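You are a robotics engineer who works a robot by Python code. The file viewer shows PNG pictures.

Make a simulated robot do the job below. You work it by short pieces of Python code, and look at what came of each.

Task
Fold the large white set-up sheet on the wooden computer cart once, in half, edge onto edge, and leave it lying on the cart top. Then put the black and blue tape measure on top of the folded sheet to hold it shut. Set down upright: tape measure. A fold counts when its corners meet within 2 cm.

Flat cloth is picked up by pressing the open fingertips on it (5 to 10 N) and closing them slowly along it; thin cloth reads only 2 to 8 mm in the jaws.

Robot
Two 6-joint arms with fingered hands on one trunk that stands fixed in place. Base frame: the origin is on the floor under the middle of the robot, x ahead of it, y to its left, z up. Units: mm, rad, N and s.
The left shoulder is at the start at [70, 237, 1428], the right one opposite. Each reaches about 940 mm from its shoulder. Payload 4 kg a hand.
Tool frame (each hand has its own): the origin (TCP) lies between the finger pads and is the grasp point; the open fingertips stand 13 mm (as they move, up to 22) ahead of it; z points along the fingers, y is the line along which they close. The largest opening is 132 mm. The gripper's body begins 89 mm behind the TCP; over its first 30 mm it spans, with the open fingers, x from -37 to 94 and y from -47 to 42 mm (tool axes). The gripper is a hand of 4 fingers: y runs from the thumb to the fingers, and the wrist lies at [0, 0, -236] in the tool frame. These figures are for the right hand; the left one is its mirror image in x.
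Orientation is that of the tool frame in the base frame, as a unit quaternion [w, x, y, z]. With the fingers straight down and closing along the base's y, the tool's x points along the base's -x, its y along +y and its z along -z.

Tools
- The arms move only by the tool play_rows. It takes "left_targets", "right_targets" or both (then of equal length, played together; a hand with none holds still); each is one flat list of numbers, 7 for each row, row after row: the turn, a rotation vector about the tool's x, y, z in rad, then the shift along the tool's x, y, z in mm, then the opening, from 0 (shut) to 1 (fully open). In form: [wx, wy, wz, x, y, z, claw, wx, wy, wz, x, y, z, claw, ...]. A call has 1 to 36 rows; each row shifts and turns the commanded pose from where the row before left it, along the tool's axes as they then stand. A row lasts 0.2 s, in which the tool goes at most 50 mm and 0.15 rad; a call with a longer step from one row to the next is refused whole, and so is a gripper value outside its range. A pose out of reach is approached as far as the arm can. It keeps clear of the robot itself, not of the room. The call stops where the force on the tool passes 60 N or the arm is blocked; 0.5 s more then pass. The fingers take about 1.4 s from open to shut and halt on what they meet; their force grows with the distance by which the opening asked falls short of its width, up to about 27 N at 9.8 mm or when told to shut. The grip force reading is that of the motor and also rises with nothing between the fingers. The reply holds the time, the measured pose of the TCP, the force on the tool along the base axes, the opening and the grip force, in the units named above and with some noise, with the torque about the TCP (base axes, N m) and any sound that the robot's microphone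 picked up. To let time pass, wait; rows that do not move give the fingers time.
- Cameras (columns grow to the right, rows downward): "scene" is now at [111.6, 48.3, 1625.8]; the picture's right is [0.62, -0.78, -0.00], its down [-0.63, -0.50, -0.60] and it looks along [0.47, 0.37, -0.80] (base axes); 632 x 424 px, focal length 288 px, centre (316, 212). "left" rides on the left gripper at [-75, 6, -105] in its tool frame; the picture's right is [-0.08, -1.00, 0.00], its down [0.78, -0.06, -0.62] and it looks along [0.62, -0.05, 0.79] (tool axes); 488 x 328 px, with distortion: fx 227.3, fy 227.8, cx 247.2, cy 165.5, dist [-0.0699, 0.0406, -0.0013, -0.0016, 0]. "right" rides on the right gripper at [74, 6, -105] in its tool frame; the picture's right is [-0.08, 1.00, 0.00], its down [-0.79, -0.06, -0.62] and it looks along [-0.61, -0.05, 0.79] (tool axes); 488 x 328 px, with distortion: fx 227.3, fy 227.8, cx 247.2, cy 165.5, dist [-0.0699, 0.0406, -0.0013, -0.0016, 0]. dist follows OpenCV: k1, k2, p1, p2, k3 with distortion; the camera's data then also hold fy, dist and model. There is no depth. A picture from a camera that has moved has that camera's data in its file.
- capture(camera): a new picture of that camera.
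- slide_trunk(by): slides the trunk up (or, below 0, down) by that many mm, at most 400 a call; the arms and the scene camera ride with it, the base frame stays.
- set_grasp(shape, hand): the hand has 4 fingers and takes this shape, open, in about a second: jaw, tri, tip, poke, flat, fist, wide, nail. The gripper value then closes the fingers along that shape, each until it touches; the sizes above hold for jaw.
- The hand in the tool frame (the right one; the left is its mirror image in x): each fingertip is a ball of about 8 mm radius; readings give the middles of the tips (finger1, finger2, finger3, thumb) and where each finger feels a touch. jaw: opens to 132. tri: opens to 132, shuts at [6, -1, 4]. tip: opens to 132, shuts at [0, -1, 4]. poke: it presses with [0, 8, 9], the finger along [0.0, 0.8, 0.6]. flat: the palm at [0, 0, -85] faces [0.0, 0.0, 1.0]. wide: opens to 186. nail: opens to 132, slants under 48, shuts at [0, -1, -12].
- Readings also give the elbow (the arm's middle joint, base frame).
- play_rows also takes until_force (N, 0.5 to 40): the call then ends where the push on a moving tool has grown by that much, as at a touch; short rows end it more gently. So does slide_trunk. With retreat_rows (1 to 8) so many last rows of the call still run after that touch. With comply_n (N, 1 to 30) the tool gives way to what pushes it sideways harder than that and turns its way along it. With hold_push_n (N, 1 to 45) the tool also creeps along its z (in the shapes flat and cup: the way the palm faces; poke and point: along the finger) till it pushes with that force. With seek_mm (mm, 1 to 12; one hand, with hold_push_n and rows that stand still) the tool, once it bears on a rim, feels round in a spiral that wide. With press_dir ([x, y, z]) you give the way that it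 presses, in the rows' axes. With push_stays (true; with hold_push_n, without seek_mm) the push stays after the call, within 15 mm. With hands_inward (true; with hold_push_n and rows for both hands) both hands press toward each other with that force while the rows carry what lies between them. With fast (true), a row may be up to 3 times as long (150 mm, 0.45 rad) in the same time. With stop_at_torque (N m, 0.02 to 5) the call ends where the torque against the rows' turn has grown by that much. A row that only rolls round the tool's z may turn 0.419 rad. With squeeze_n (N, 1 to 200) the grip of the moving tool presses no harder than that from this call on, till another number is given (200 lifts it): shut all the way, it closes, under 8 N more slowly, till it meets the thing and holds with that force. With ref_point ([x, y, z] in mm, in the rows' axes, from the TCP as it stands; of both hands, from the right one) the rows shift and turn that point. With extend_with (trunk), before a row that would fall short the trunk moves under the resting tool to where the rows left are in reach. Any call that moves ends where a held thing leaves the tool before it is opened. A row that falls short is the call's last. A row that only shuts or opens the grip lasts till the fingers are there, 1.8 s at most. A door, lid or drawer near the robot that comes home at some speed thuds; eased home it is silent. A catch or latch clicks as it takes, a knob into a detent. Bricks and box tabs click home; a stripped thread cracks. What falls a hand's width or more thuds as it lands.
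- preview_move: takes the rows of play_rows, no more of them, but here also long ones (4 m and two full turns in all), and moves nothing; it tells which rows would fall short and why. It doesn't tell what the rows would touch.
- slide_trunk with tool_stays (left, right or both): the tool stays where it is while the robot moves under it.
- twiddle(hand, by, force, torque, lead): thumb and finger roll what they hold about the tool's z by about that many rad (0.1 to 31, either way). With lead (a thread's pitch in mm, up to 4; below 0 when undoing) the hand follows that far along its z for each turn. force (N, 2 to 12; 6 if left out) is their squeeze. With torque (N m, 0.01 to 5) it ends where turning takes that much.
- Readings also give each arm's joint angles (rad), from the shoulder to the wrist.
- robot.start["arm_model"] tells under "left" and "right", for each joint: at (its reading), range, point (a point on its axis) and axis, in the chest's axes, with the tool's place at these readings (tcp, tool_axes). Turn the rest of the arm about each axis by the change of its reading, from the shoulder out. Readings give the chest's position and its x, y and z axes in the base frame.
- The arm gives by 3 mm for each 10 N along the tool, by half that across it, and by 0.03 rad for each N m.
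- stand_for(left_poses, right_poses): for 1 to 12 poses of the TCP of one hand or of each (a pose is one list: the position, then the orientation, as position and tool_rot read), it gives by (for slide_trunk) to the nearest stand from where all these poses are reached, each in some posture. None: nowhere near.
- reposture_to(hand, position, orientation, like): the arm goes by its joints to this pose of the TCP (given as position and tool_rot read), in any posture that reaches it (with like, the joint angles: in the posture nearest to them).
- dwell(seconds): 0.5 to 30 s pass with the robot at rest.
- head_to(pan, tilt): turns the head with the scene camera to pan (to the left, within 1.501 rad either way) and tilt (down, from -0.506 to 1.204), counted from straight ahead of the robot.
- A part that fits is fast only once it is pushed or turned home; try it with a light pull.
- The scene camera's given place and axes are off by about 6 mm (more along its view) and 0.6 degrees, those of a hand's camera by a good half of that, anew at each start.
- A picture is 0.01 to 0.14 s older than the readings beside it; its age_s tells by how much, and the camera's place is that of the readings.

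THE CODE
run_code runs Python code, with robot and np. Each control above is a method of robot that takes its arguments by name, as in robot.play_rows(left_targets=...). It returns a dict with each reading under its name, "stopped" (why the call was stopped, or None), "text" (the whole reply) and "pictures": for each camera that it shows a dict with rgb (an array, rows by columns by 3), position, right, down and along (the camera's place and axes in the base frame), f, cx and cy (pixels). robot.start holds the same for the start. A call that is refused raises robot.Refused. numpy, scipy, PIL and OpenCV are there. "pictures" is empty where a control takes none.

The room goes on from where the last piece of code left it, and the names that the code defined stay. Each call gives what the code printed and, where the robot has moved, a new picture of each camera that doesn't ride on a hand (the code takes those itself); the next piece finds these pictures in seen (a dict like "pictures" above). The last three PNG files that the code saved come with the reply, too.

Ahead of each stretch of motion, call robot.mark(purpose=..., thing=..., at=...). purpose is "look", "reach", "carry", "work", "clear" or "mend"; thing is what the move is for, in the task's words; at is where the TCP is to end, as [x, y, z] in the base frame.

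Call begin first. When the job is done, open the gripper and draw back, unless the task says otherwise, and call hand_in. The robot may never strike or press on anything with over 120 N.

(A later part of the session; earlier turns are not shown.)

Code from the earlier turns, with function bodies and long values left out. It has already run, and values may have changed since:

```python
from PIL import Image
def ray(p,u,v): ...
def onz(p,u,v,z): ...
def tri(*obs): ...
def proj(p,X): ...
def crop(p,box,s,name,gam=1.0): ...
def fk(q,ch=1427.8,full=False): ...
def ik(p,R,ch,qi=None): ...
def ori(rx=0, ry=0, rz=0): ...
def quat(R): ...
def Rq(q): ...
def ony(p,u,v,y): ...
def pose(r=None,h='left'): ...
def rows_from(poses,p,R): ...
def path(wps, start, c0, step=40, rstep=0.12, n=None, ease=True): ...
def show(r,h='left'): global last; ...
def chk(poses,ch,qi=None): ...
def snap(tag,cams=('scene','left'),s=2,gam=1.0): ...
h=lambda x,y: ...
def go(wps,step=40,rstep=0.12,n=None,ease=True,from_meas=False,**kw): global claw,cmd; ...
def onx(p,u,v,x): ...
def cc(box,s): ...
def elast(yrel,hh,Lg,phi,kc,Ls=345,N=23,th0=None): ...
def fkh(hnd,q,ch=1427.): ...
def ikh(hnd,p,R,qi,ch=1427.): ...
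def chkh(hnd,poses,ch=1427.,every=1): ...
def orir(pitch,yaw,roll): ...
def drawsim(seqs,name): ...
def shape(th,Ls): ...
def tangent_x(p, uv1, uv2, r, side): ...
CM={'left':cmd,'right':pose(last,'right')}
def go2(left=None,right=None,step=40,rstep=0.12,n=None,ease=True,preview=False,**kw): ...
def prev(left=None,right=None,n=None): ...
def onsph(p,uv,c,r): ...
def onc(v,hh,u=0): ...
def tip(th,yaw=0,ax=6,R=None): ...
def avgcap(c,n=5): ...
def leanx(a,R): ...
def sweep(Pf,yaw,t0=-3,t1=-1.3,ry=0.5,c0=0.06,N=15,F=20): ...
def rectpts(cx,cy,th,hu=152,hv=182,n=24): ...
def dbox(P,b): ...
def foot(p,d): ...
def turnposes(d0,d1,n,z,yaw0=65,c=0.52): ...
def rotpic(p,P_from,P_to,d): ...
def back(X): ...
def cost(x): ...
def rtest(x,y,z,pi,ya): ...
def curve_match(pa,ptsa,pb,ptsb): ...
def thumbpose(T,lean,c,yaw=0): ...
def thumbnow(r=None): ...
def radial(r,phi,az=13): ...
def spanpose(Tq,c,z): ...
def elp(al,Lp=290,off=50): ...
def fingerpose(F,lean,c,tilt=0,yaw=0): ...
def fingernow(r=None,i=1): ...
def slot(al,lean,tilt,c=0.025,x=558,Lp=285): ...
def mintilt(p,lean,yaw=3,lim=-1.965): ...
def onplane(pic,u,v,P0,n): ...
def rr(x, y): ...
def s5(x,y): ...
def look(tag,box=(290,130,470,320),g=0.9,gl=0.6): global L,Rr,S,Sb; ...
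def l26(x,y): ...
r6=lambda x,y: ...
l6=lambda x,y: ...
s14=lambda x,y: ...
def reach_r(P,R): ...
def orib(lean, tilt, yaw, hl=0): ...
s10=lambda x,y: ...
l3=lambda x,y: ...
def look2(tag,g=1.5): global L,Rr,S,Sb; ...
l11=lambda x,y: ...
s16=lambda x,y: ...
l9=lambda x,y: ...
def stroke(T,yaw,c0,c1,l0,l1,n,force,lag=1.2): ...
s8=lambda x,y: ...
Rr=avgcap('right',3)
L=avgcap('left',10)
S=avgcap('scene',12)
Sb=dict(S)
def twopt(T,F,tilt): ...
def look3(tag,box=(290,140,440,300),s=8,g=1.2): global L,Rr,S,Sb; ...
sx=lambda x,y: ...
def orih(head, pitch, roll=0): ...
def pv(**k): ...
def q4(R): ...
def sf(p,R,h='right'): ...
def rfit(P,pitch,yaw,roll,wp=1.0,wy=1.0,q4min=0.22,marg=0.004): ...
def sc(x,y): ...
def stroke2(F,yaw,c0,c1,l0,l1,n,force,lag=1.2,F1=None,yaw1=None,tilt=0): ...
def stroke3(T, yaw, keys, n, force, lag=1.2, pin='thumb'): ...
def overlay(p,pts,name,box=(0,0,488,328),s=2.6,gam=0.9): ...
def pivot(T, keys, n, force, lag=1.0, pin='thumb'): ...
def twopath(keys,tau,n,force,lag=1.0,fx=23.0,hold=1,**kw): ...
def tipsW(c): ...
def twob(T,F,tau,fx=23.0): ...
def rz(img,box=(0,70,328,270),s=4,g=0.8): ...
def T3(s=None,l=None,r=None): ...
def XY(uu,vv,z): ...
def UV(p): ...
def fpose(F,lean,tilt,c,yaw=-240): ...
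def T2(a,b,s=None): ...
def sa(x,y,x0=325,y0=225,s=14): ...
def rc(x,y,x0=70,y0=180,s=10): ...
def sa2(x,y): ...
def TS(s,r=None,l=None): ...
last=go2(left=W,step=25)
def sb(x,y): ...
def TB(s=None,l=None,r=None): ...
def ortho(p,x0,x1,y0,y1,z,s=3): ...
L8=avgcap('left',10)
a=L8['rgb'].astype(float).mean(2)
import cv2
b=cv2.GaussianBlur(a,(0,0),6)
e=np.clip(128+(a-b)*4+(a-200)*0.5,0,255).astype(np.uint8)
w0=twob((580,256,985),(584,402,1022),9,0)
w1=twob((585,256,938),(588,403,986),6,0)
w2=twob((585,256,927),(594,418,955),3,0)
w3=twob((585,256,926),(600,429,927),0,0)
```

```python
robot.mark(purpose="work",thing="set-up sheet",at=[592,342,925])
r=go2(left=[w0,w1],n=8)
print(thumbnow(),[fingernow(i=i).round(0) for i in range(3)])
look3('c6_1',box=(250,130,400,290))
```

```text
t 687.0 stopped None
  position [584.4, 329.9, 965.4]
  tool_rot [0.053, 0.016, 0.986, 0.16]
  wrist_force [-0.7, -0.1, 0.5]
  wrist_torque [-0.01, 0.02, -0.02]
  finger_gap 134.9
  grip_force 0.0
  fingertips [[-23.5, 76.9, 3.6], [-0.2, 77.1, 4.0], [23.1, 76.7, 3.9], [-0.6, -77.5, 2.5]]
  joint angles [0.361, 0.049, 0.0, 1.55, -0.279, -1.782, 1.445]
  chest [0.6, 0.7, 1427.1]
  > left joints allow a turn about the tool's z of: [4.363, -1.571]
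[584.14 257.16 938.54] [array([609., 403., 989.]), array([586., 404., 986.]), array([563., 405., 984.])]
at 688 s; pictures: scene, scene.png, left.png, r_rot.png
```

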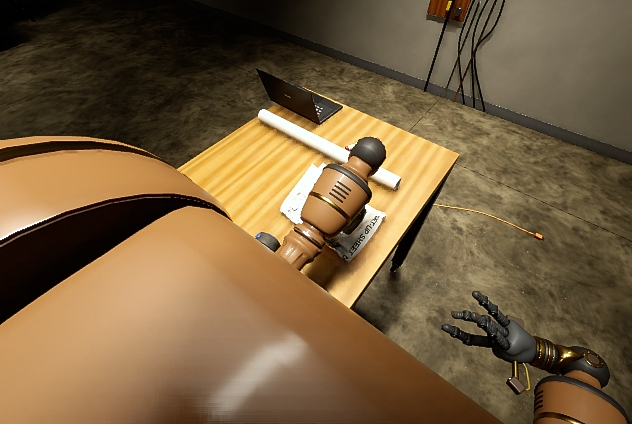

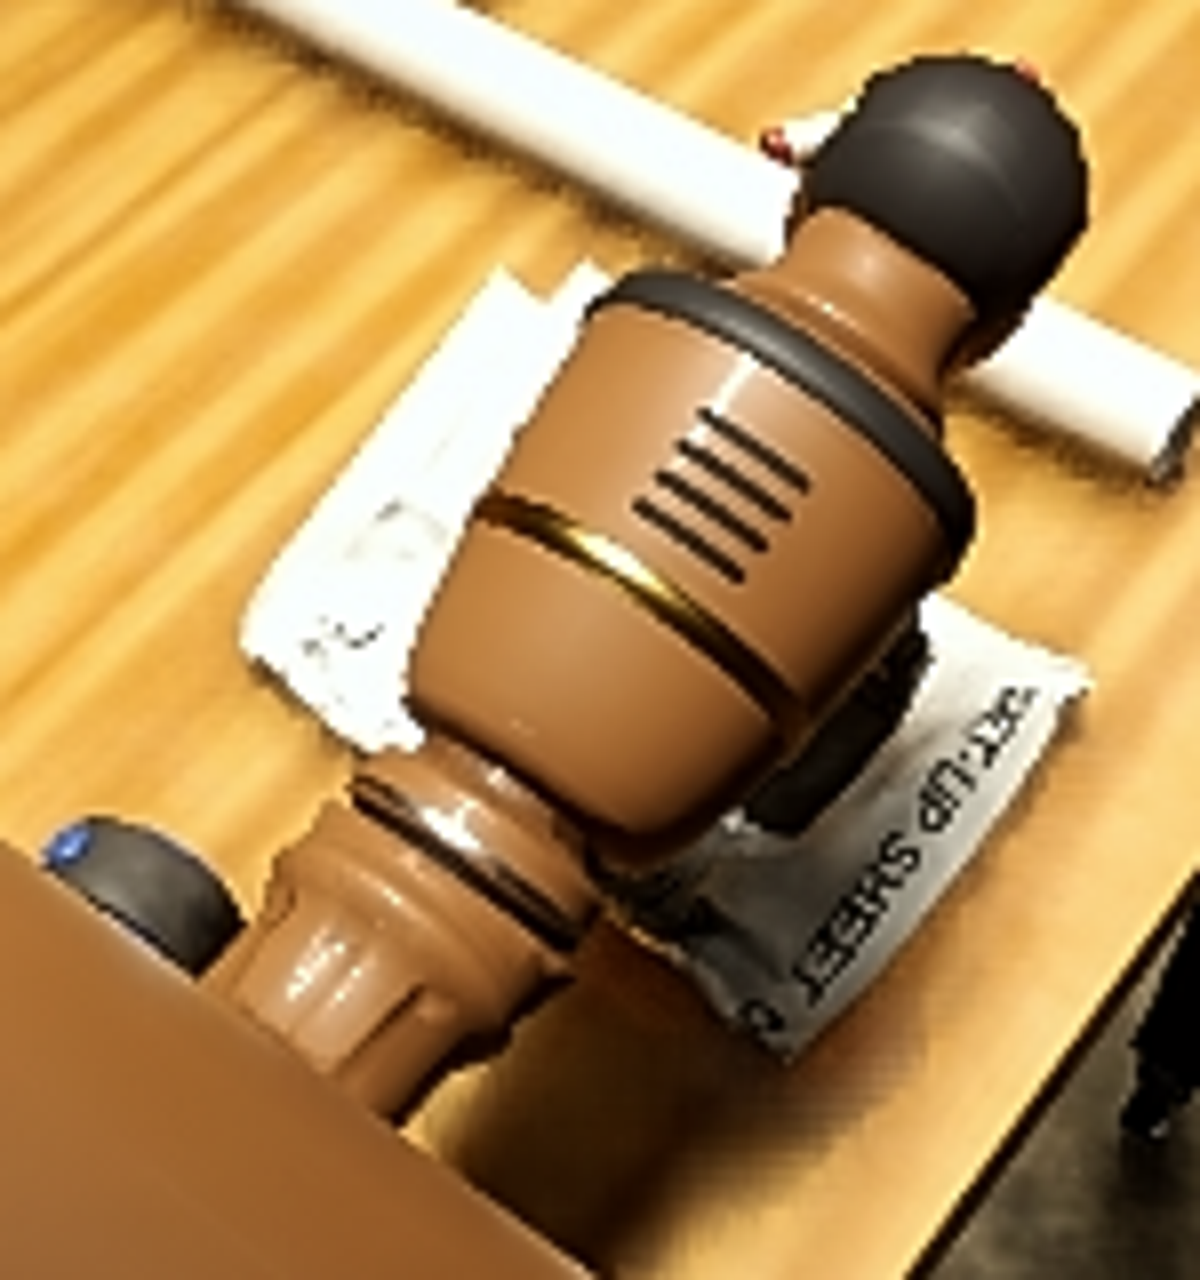

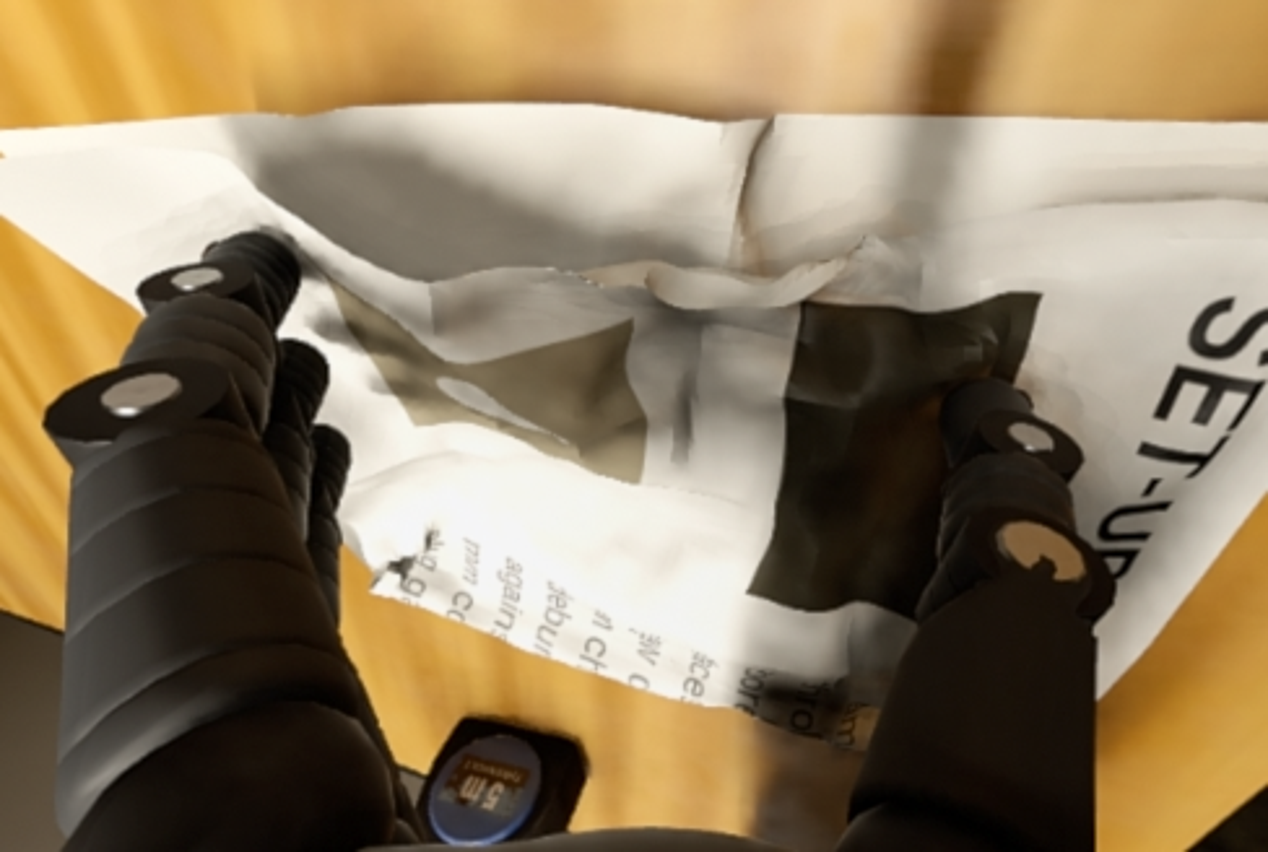

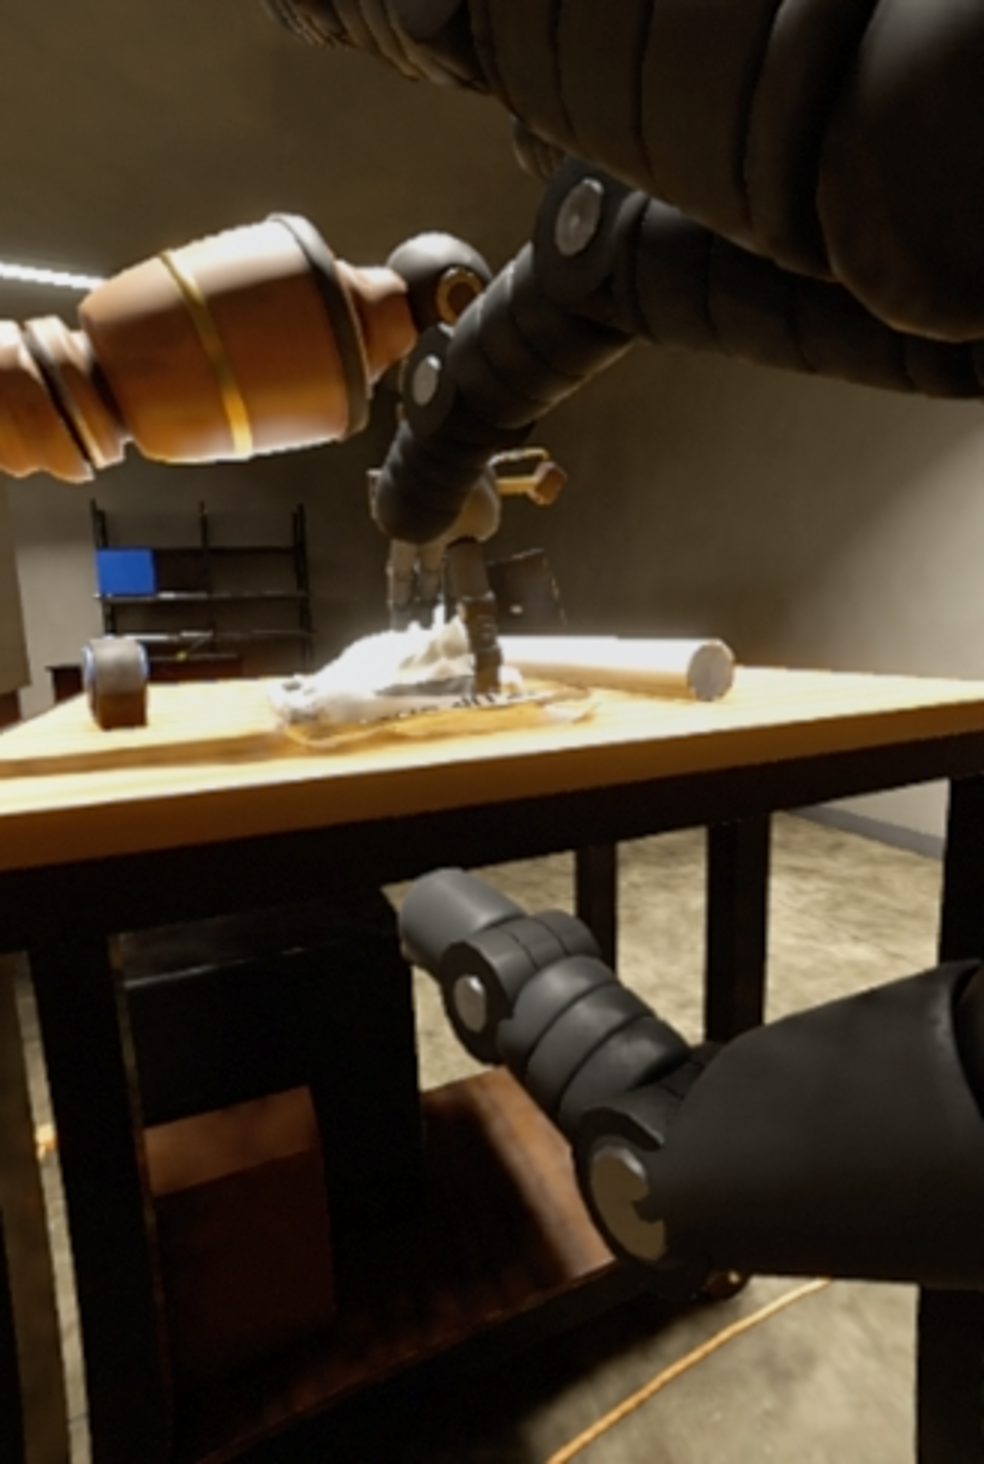

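```python
r=go2(left=[w2,w3],n=8)
print(thumbnow(),[fingernow(i=i).round(0) for i in range(3)])
look3('c6_2',box=(250,130,400,290))
```

```text
t 689.6 stopped None
  position [591.6, 344.0, 925.1]
  tool_rot [0.002, 0.042, 0.999, 0.009]
  wrist_force [0.7, 0.0, 0.7]
  wrist_torque [0.01, -0.02, -0.02]
  finger_gap 156.5
  grip_force 4.9
  fingertips [[-22.9, 84.2, -1.6], [-0.3, 86.0, -1.5], [23.4, 85.4, -2.3], [0.3, -90.8, -4.5]]
  joint angles [0.449, 0.22, 0.0, 1.312, 0.185, -1.761, 1.428]
  chest [0.6, 0.9, 1427.1]
  > left joints allow a turn about the tool's z of: [4.363, -1.571]
[583.66 253.48 927.95] [array([621., 426., 928.]), array([599., 430., 928.]), array([575., 431., 929.])]
at 690 s; pictures: scene, scene.png, left.png, r_rot.png
```

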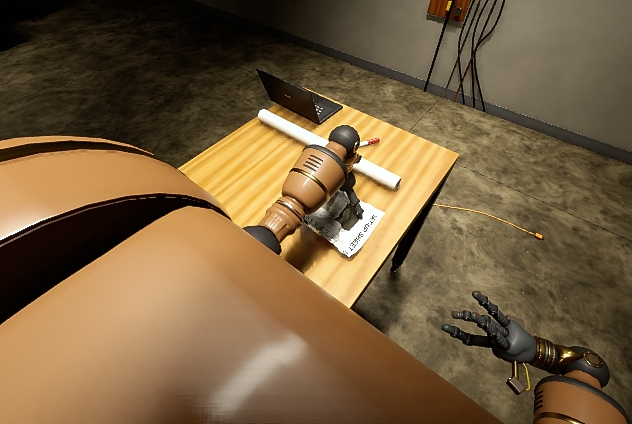

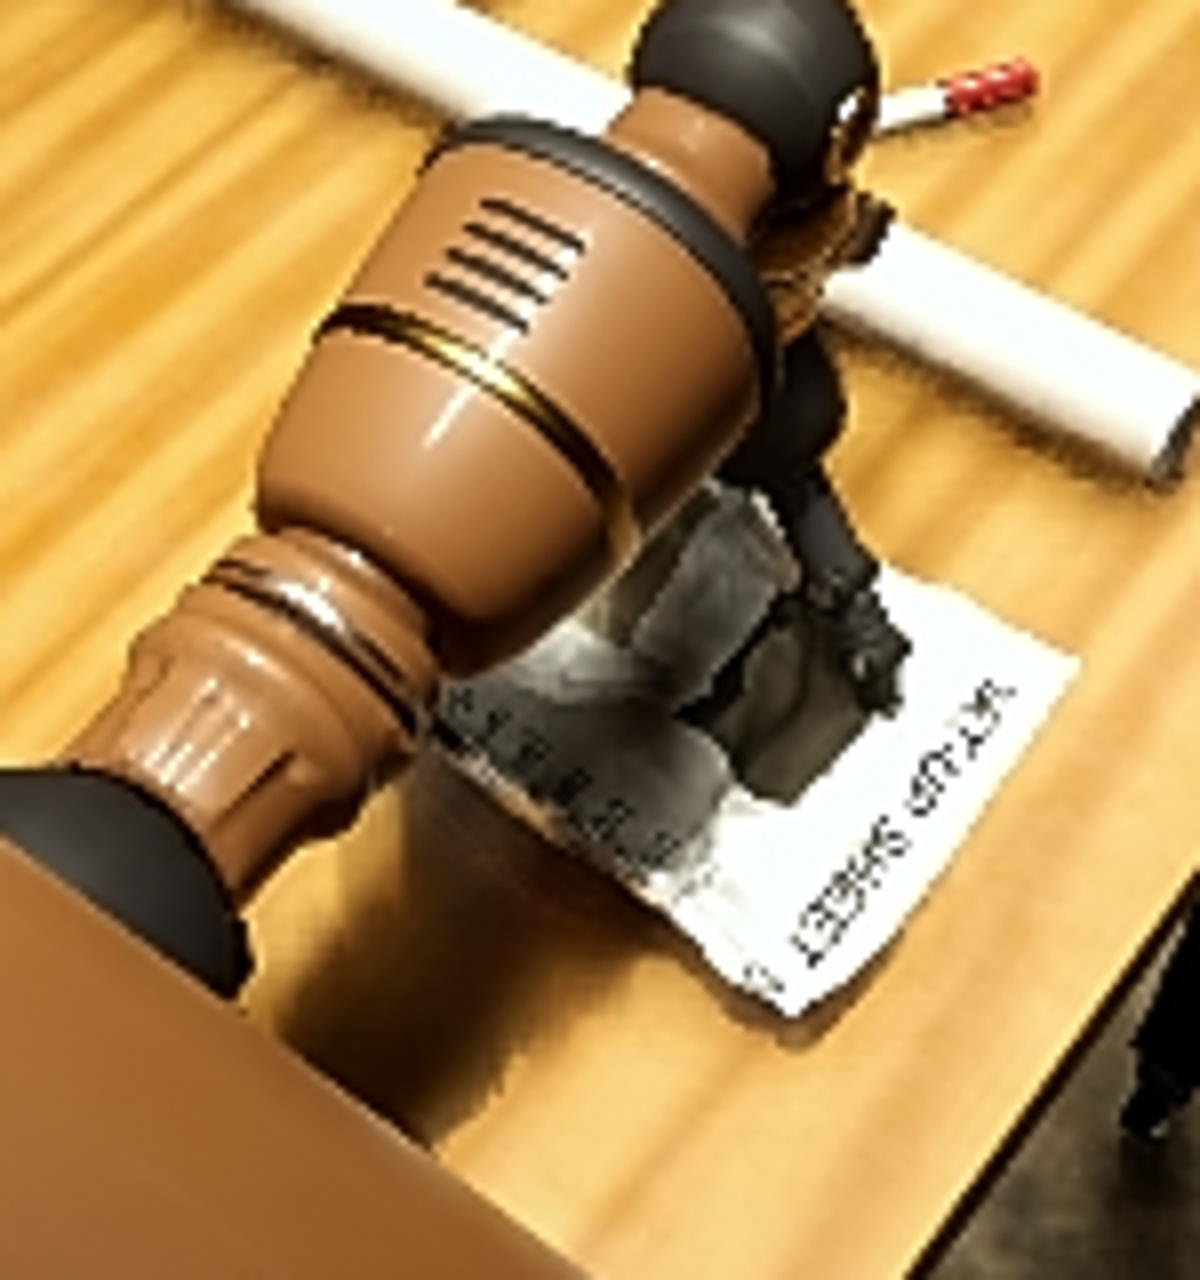

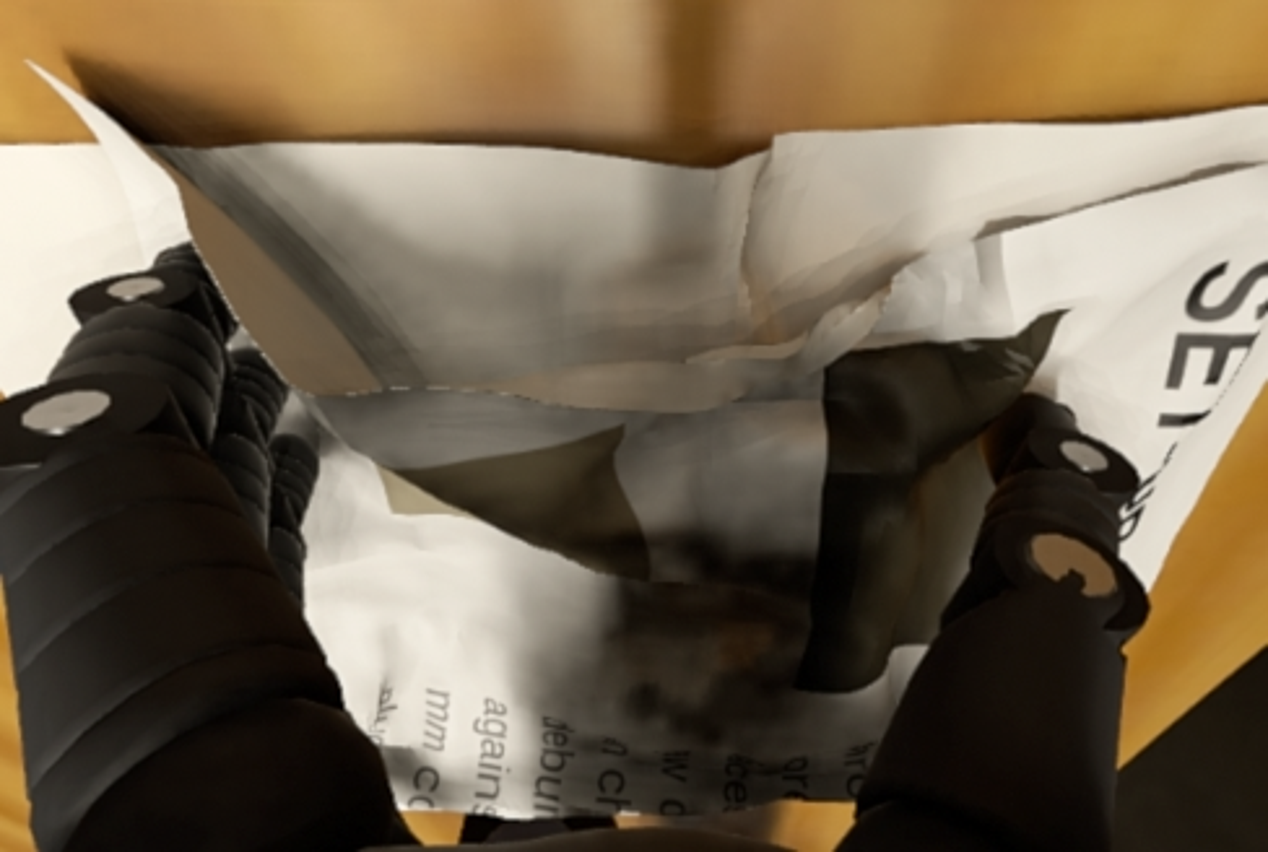

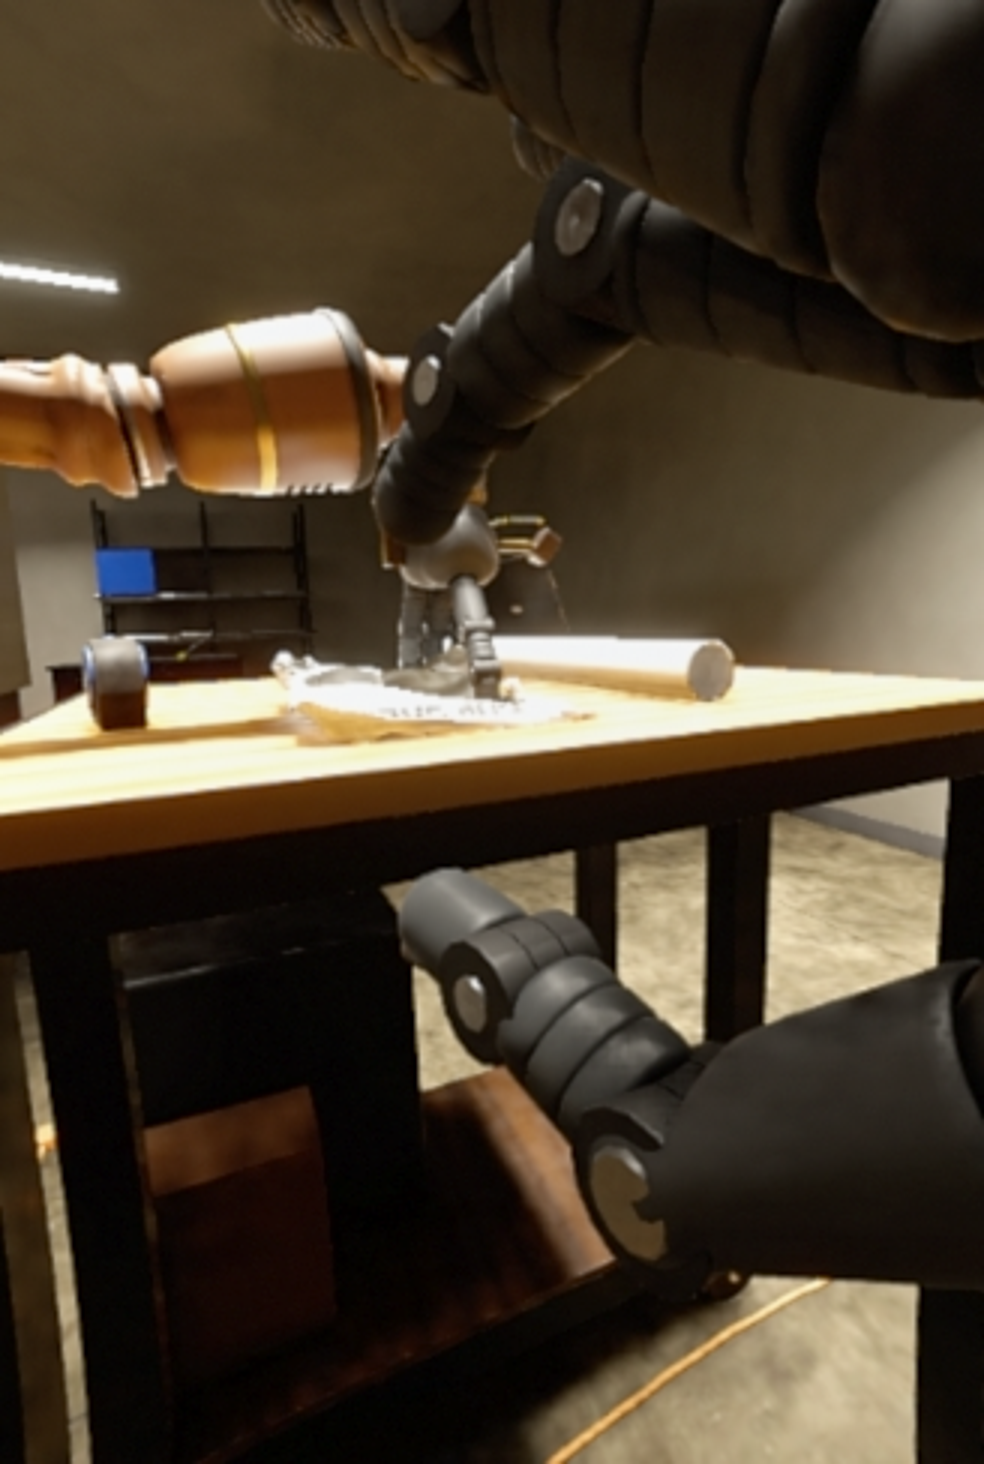

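```python
print(L['position'])
for nm,uv in dict(Afar=(25,62),e1=(175,175),e2=(230,320),apex=(290,385),e3=(490,395),e4=(700,410),e5=(900,270),e6=(1260,165),B1=(5,145),B2=(500,145),B3=(775,135),B4=(1260,107),lr1=(622,427),lr2=(650,580),lr3=(392,512),dr=(1067,310),dr2=(825,368),dr3=(795,688)).items():
    print(nm,[onz(L,*l26(*uv),z).round(0)[:2].tolist() for z in (918,935,950,965,980)])
rz(Rr,(70,190,220,260),8).save('r_rot.png')
```

```text
[ 666.7  342.3 1030.5]
Afar [[656.0, 447.0], [658.0, 431.0], [659.0, 417.0], [661.0, 403.0], [662.0, 389.0]]
e1 [[639.0, 431.0], [643.0, 418.0], [647.0, 406.0], [651.0, 394.0], [654.0, 382.0]]
e2 [[610.0, 434.0], [618.0, 420.0], [626.0, 408.0], [633.0, 396.0], [641.0, 384.0]]
apex [[593.0, 427.0], [604.0, 414.0], [614.0, 403.0], [624.0, 392.0], [634.0, 380.0]]
e3 [[590.0, 380.0], [602.0, 375.0], [612.0, 369.0], [622.0, 364.0], [632.0, 359.0]]
e4 [[586.0, 332.0], [598.0, 333.0], [609.0, 335.0], [620.0, 336.0], [630.0, 337.0]]
e5 [[621.0, 293.0], [628.0, 301.0], [634.0, 307.0], [640.0, 314.0], [646.0, 320.0]]
e6 [[640.0, 234.0], [644.0, 250.0], [648.0, 265.0], [651.0, 279.0], [655.0, 294.0]]
B1 [[644.0, 459.0], [647.0, 441.0], [650.0, 426.0], [653.0, 410.0], [656.0, 395.0]]
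B2 [[644.0, 370.0], [647.0, 366.0], [650.0, 362.0], [653.0, 358.0], [656.0, 355.0]]
B3 [[645.0, 321.0], [648.0, 324.0], [651.0, 327.0], [654.0, 330.0], [657.0, 333.0]]
B4 [[649.0, 240.0], [652.0, 255.0], [654.0, 269.0], [656.0, 283.0], [659.0, 296.0]]
lr1 [[581.0, 350.0], [594.0, 349.0], [605.0, 348.0], [617.0, 347.0], [628.0, 346.0]]
lr2 [[523.0, 343.0], [545.0, 343.0], [564.0, 343.0], [583.0, 343.0], [602.0, 343.0]]
lr3 [[551.0, 414.0], [569.0, 403.0], [584.0, 394.0], [599.0, 384.0], [615.0, 375.0]]
dr [[612.0, 255.0], [620.0, 268.0], [628.0, 280.0], [635.0, 292.0], [642.0, 303.0]]
dr2 [[598.0, 304.0], [608.0, 310.0], [617.0, 315.0], [626.0, 320.0], [636.0, 325.0]]
dr3 [[460.0, 290.0], [491.0, 298.0], [519.0, 305.0], [546.0, 312.0], [574.0, 319.0]]
at 690 s; pictures: r_rot.png
```

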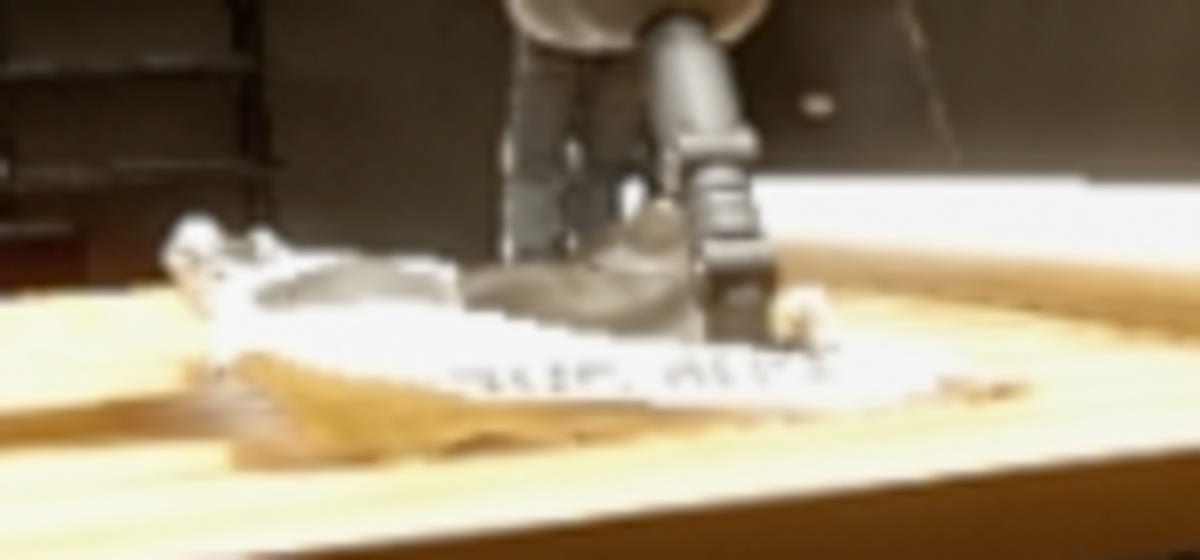

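```python
T=thumbnow();F=fingernow()
CM['left']=pose(last,'left')
T0=np.array([T[0],T[1]+1,925.]);F0=np.array([F[0],F[1],925.])
w=twob(T0,F0,0,0)
rows=rows_from([w,w],*CM['left'])
r=robot.play_rows(left_targets=rows,hold_push_n=16);show(r)
CM['left']=pose(r,'left')
T=thumbnow();F=fingernow();print(T,F)
z=(T[2]+F[2])/2
r=twopath([((T[0],T[1],z),(F[0],F[1],z)),((T[0],T[1],z),(F[0]-2,T[1]+199,z))],0,7,16,fx=0)
print(thumbnow(),[fingernow(i=i).round(0) for i in range(3)])
look3('c6_3',box=(250,130,400,290))
```

```text
t 690.8 stopped None
  position [591.2, 342.5, 922.6]
  tool_rot [0.0, 0.042, 0.999, 0.005]
  wrist_force [0.2, 0.2, 2.2]
  wrist_torque [0.0, 0.0, 0.02]
  finger_gap 154.2
  grip_force 0.1
  fingertips [[-22.9, 87.2, -2.1], [-0.1, 88.3, -3.0], [23.3, 86.4, -2.6], [0.3, -90.8, -4.5]]
  joint angles [0.45, 0.216, 0.0, 1.304, 0.187, -1.759, 1.428]
  chest [0.5, 0.8, 1427.1]
  > left joints allow a turn about the tool's z of: [4.363, -1.571]
[583.28 252.01 926.19] [598.71 430.45 926.48]
t 693.1 stopped None
  position [591.5, 352.3, 909.2]
  tool_rot [0.004, 0.037, 0.999, 0.008]
  wrist_force [0.4, -0.8, 14.3]
  wrist_torque [0.04, 0.16, -0.01]
  finger_gap 185.0
  grip_force 3.6
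  fingertips [[-22.5, 101.0, -11.5], [-0.2, 100.9, -12.2], [23.3, 101.5, -12.1], [-0.7, -104.4, -17.4]]
  joint angles [0.449, 0.229, 0.0, 1.258, 0.19, -1.707, 1.422]
  chest [-0.6, -1.0, 1426.4]
  > left joints allow a turn about the tool's z of: [4.363, -1.571]
[584.33 247.87 924.9 ] [array([621., 451., 923.]), array([599., 453., 923.]), array([576., 455., 923.])]
at 694 s; pictures: scene, scene.png, left.png, r_rot.png
```

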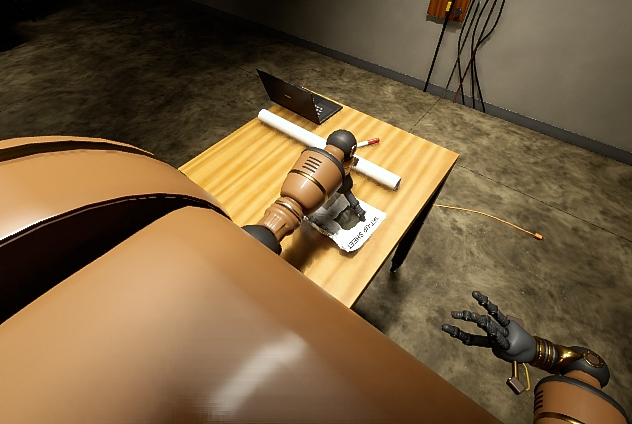

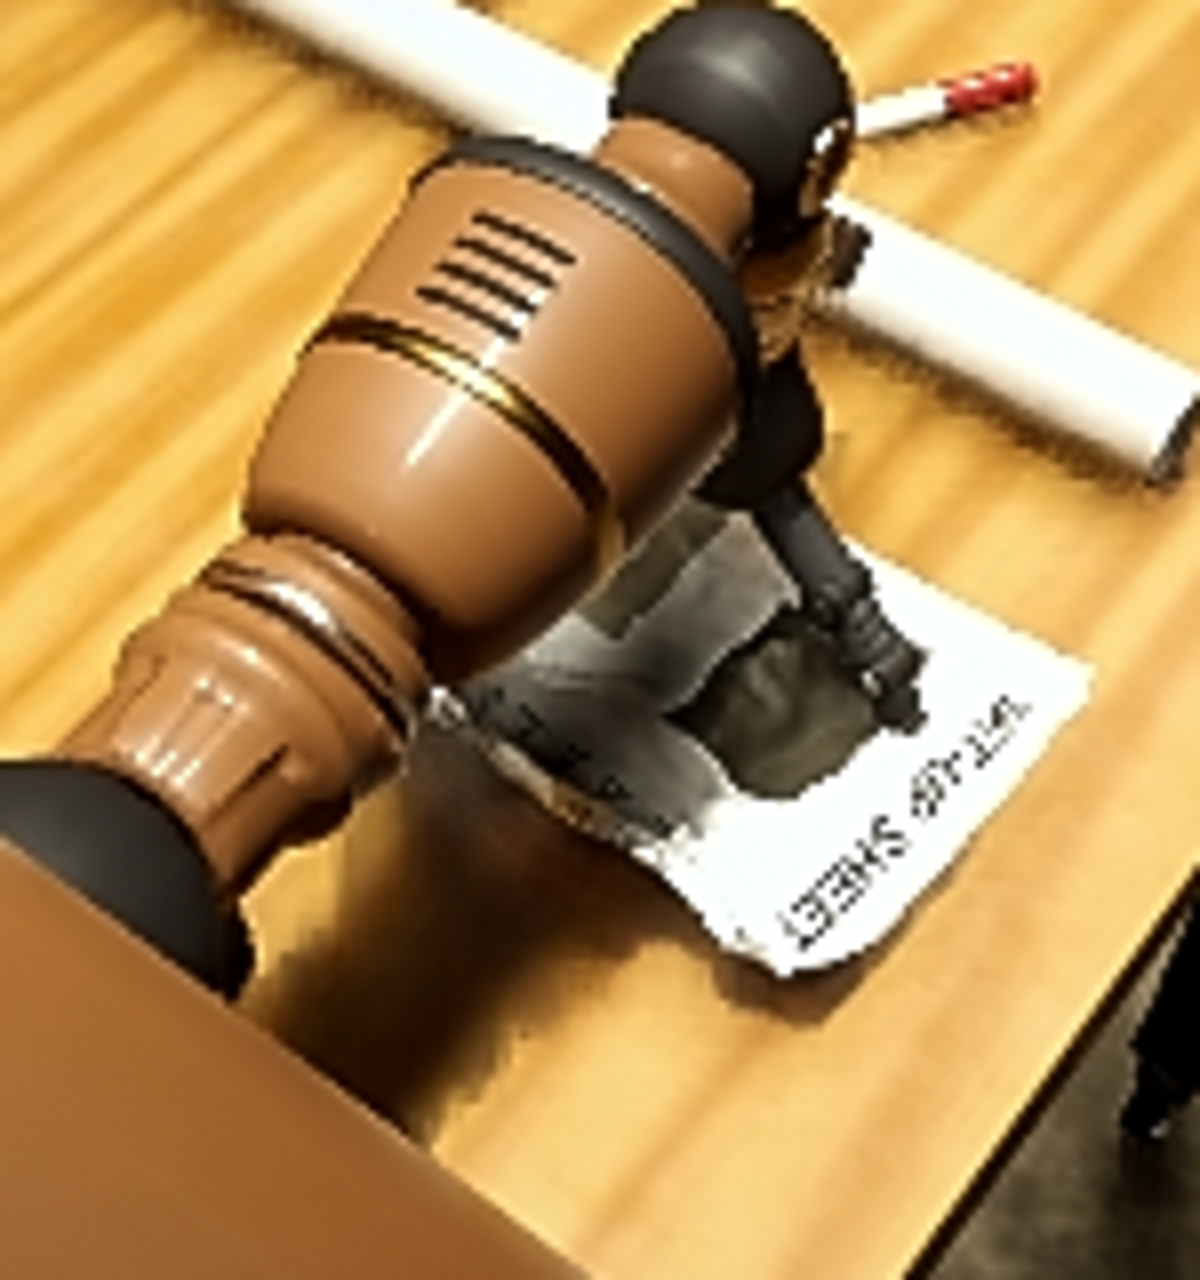

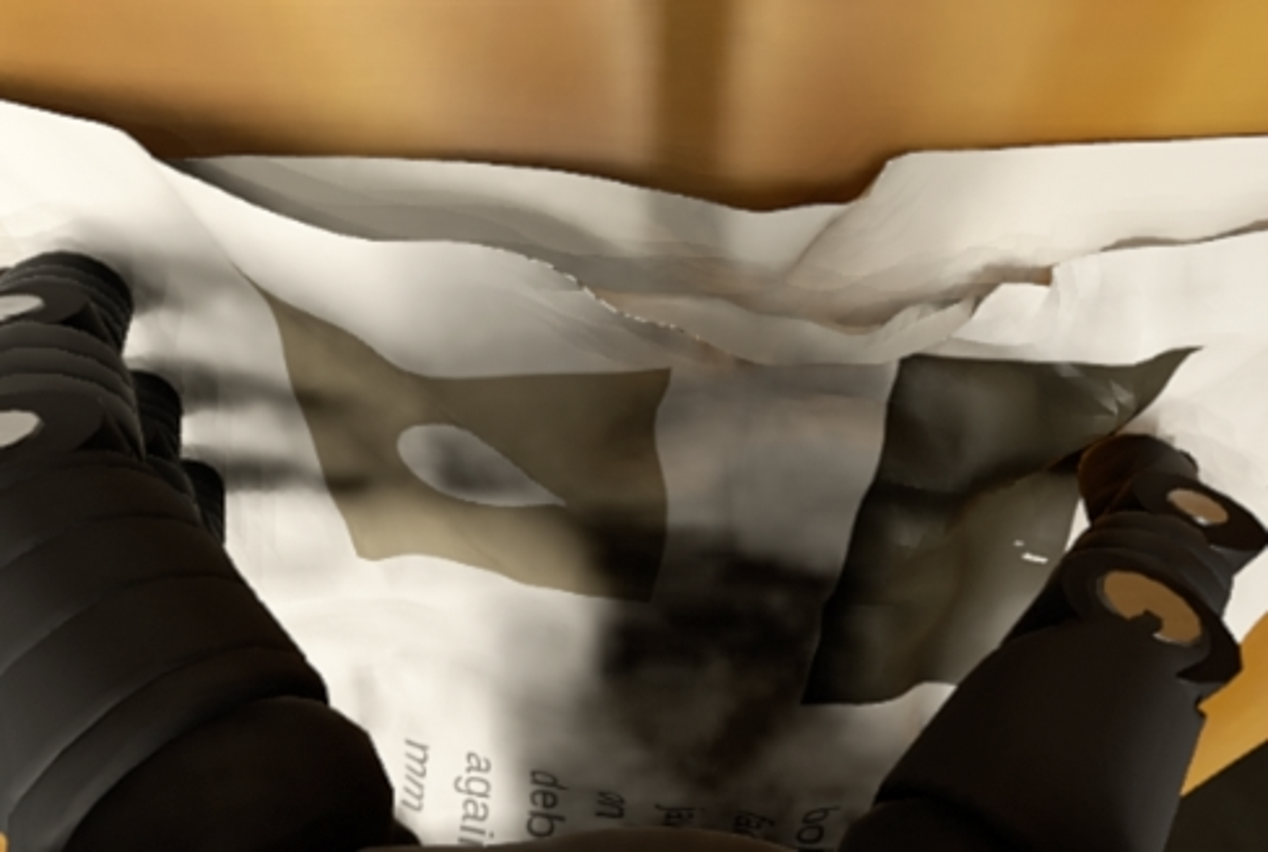

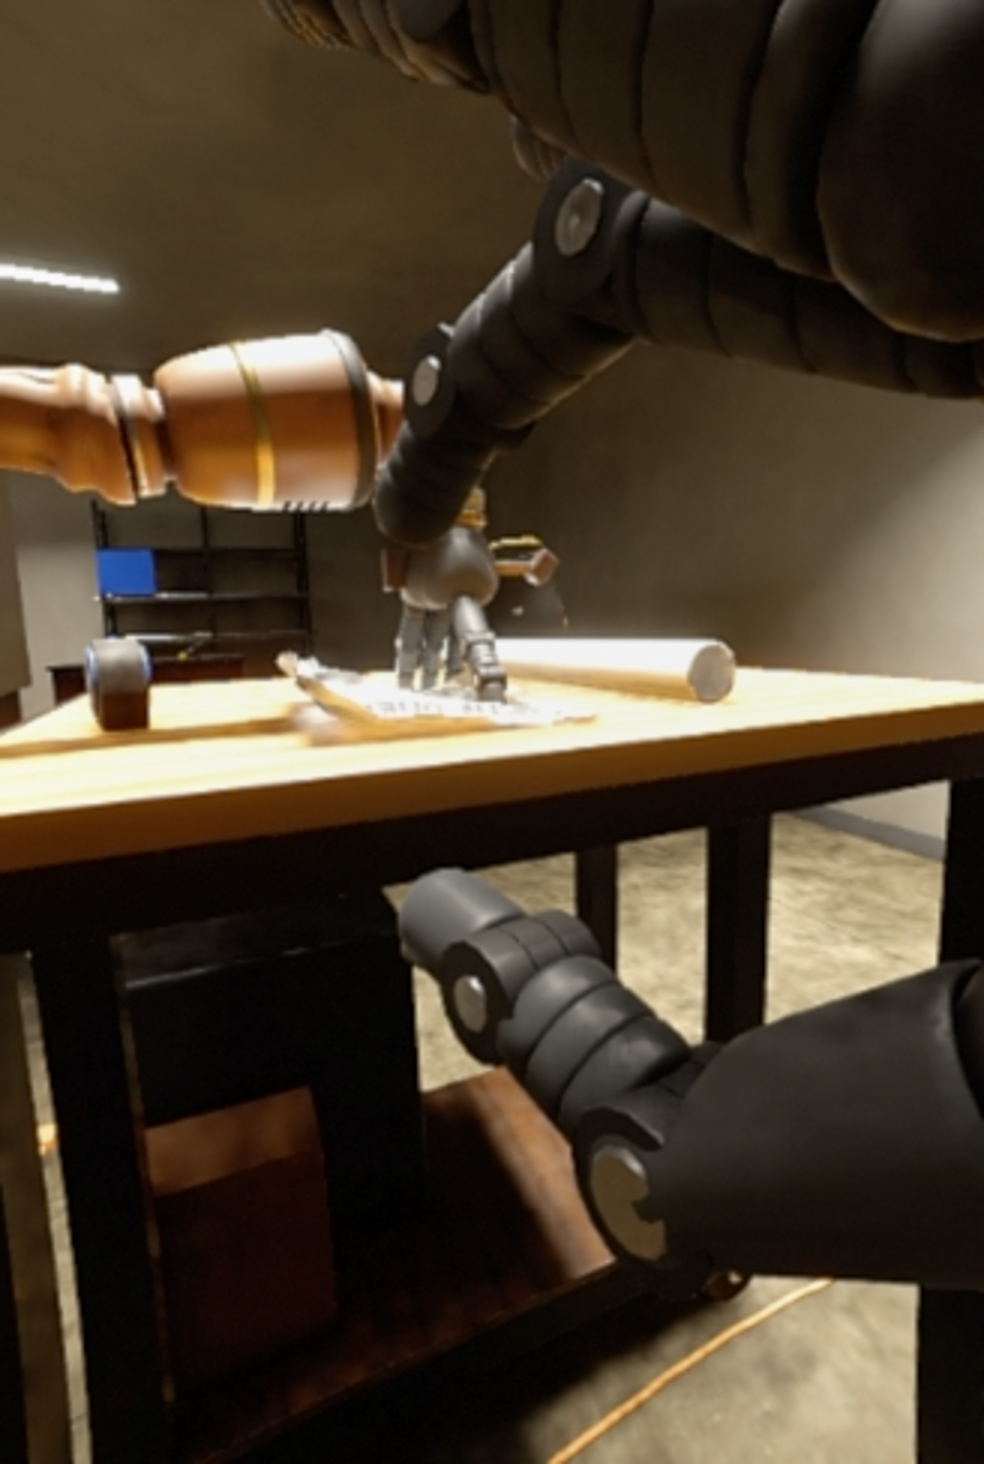

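```python
print(L['position'])
for nm,uv in dict(lrA=(252,285),lrB=(358,557),lrC=(670,368),lrD=(652,600),drA=(902,355),drB=(803,703),drC=(1200,349),tope0=(5,102),tope1=(120,130),tope2=(370,240),tope3=(520,255),tope4=(760,362),tope5=(1060,265),tope6=(1260,232),B2=(400,157),B3=(760,210),B4=(900,155),B5=(1260,137)).items():
    print(nm,[onz(L,*l26(*uv),z).round(0)[:2].tolist() for z in (917,922,930,940)])
print(TB(s=(622,640),l=(652,600)),TB(s=(668,716),l=(803,703)))
print(onz(Sb,*sb(1093,672),917),onz(Sb,*sb(1085,705),920))
rz(Rr,(70,190,220,260),8).save('r_rot.png')
crop(S,(320,195,395,260),14,'scene.png',2.5)
```

```text
[ 665.   350.1 1014.2]
lrA [[622.0, 423.0], [624.0, 419.0], [628.0, 413.0], [632.0, 406.0]]
lrB [[548.0, 425.0], [554.0, 422.0], [564.0, 415.0], [576.0, 408.0]]
lrC [[606.0, 347.0], [609.0, 347.0], [613.0, 347.0], [620.0, 348.0]]
lrD [[533.0, 350.0], [540.0, 350.0], [551.0, 350.0], [564.0, 350.0]]
drA [[609.0, 303.0], [612.0, 306.0], [617.0, 309.0], [622.0, 314.0]]
drB [[479.0, 300.0], [488.0, 302.0], [504.0, 306.0], [523.0, 312.0]]
drC [[611.0, 247.0], [614.0, 252.0], [619.0, 261.0], [624.0, 271.0]]
tope0 [[650.0, 447.0], [651.0, 442.0], [652.0, 434.0], [654.0, 424.0]]
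tope1 [[647.0, 433.0], [648.0, 429.0], [650.0, 422.0], [651.0, 413.0]]
tope2 [[630.0, 399.0], [632.0, 396.0], [635.0, 392.0], [639.0, 387.0]]
tope3 [[628.0, 373.0], [630.0, 372.0], [633.0, 370.0], [636.0, 368.0]]
tope4 [[607.0, 330.0], [610.0, 331.0], [615.0, 333.0], [621.0, 335.0]]
tope5 [[627.0, 280.0], [629.0, 284.0], [632.0, 290.0], [636.0, 297.0]]
tope6 [[633.0, 250.0], [635.0, 255.0], [637.0, 264.0], [641.0, 274.0]]
B2 [[643.0, 390.0], [645.0, 388.0], [646.0, 385.0], [649.0, 381.0]]
B3 [[636.0, 333.0], [637.0, 334.0], [640.0, 336.0], [643.0, 337.0]]
B4 [[644.0, 313.0], [645.0, 315.0], [647.0, 318.0], [649.0, 321.0]]
B5 [[647.0, 260.0], [648.0, 264.0], [649.0, 272.0], [651.0, 281.0]]
(array([544., 350., 925.]), array([0.6, 0.6])) (array([518., 311., 938.]), array([0.3, 0.3]))
[648.35 203.58 917.  ] [630.6 197.4 920. ]
at 694 s; pictures: r_rot.png, scene.png
```

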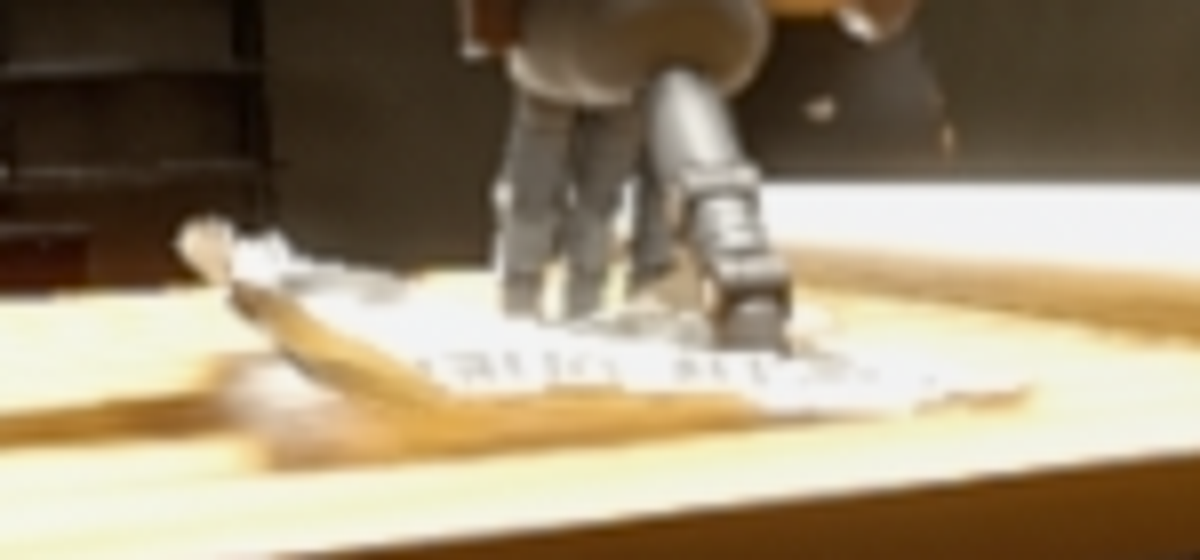

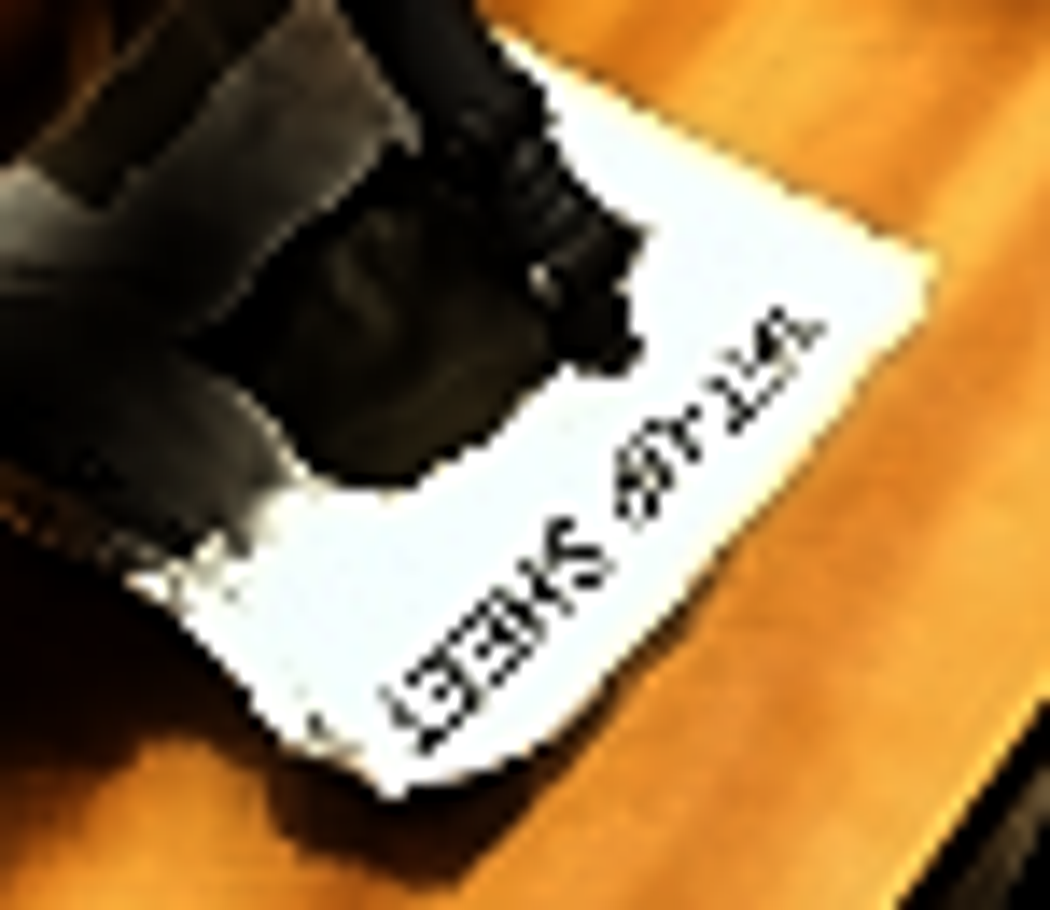

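```python
CM['left']=pose(last,'left');p,R=CM['left']
robot.mark(purpose="reach",thing="set-up sheet",at=[565,350,1040])
r=go2(left=[(p+[0,0,45],R,1.0),(np.array([570,348,1040.]),orib(0,13,0),0.95)],n=8)
look3('c6_4',box=(250,130,400,290))
```

```text
t 695.7 stopped None
  position [569.4, 346.6, 1031.1]
  tool_rot [0.108, -0.003, 0.994, 0.0]
  wrist_force [0.6, 0.8, 0.1]
  wrist_torque [0.0, 0.04, -0.01]
  finger_gap 179.8
  grip_force 0.0
  fingertips [[-22.8, 99.1, -9.9], [-0.4, 100.4, -10.1], [23.3, 98.7, -9.7], [-0.4, -96.1, -12.0]]
  joint angles [0.325, 0.356, 0.0, 1.778, 0.372, -1.874, 1.651]
  chest [0.9, -0.3, 1426.2]
  > left joints allow a turn about the tool's z of: [4.538, -1.222]
at 696 s; pictures: scene, scene.png, left.png, r_rot.png
```

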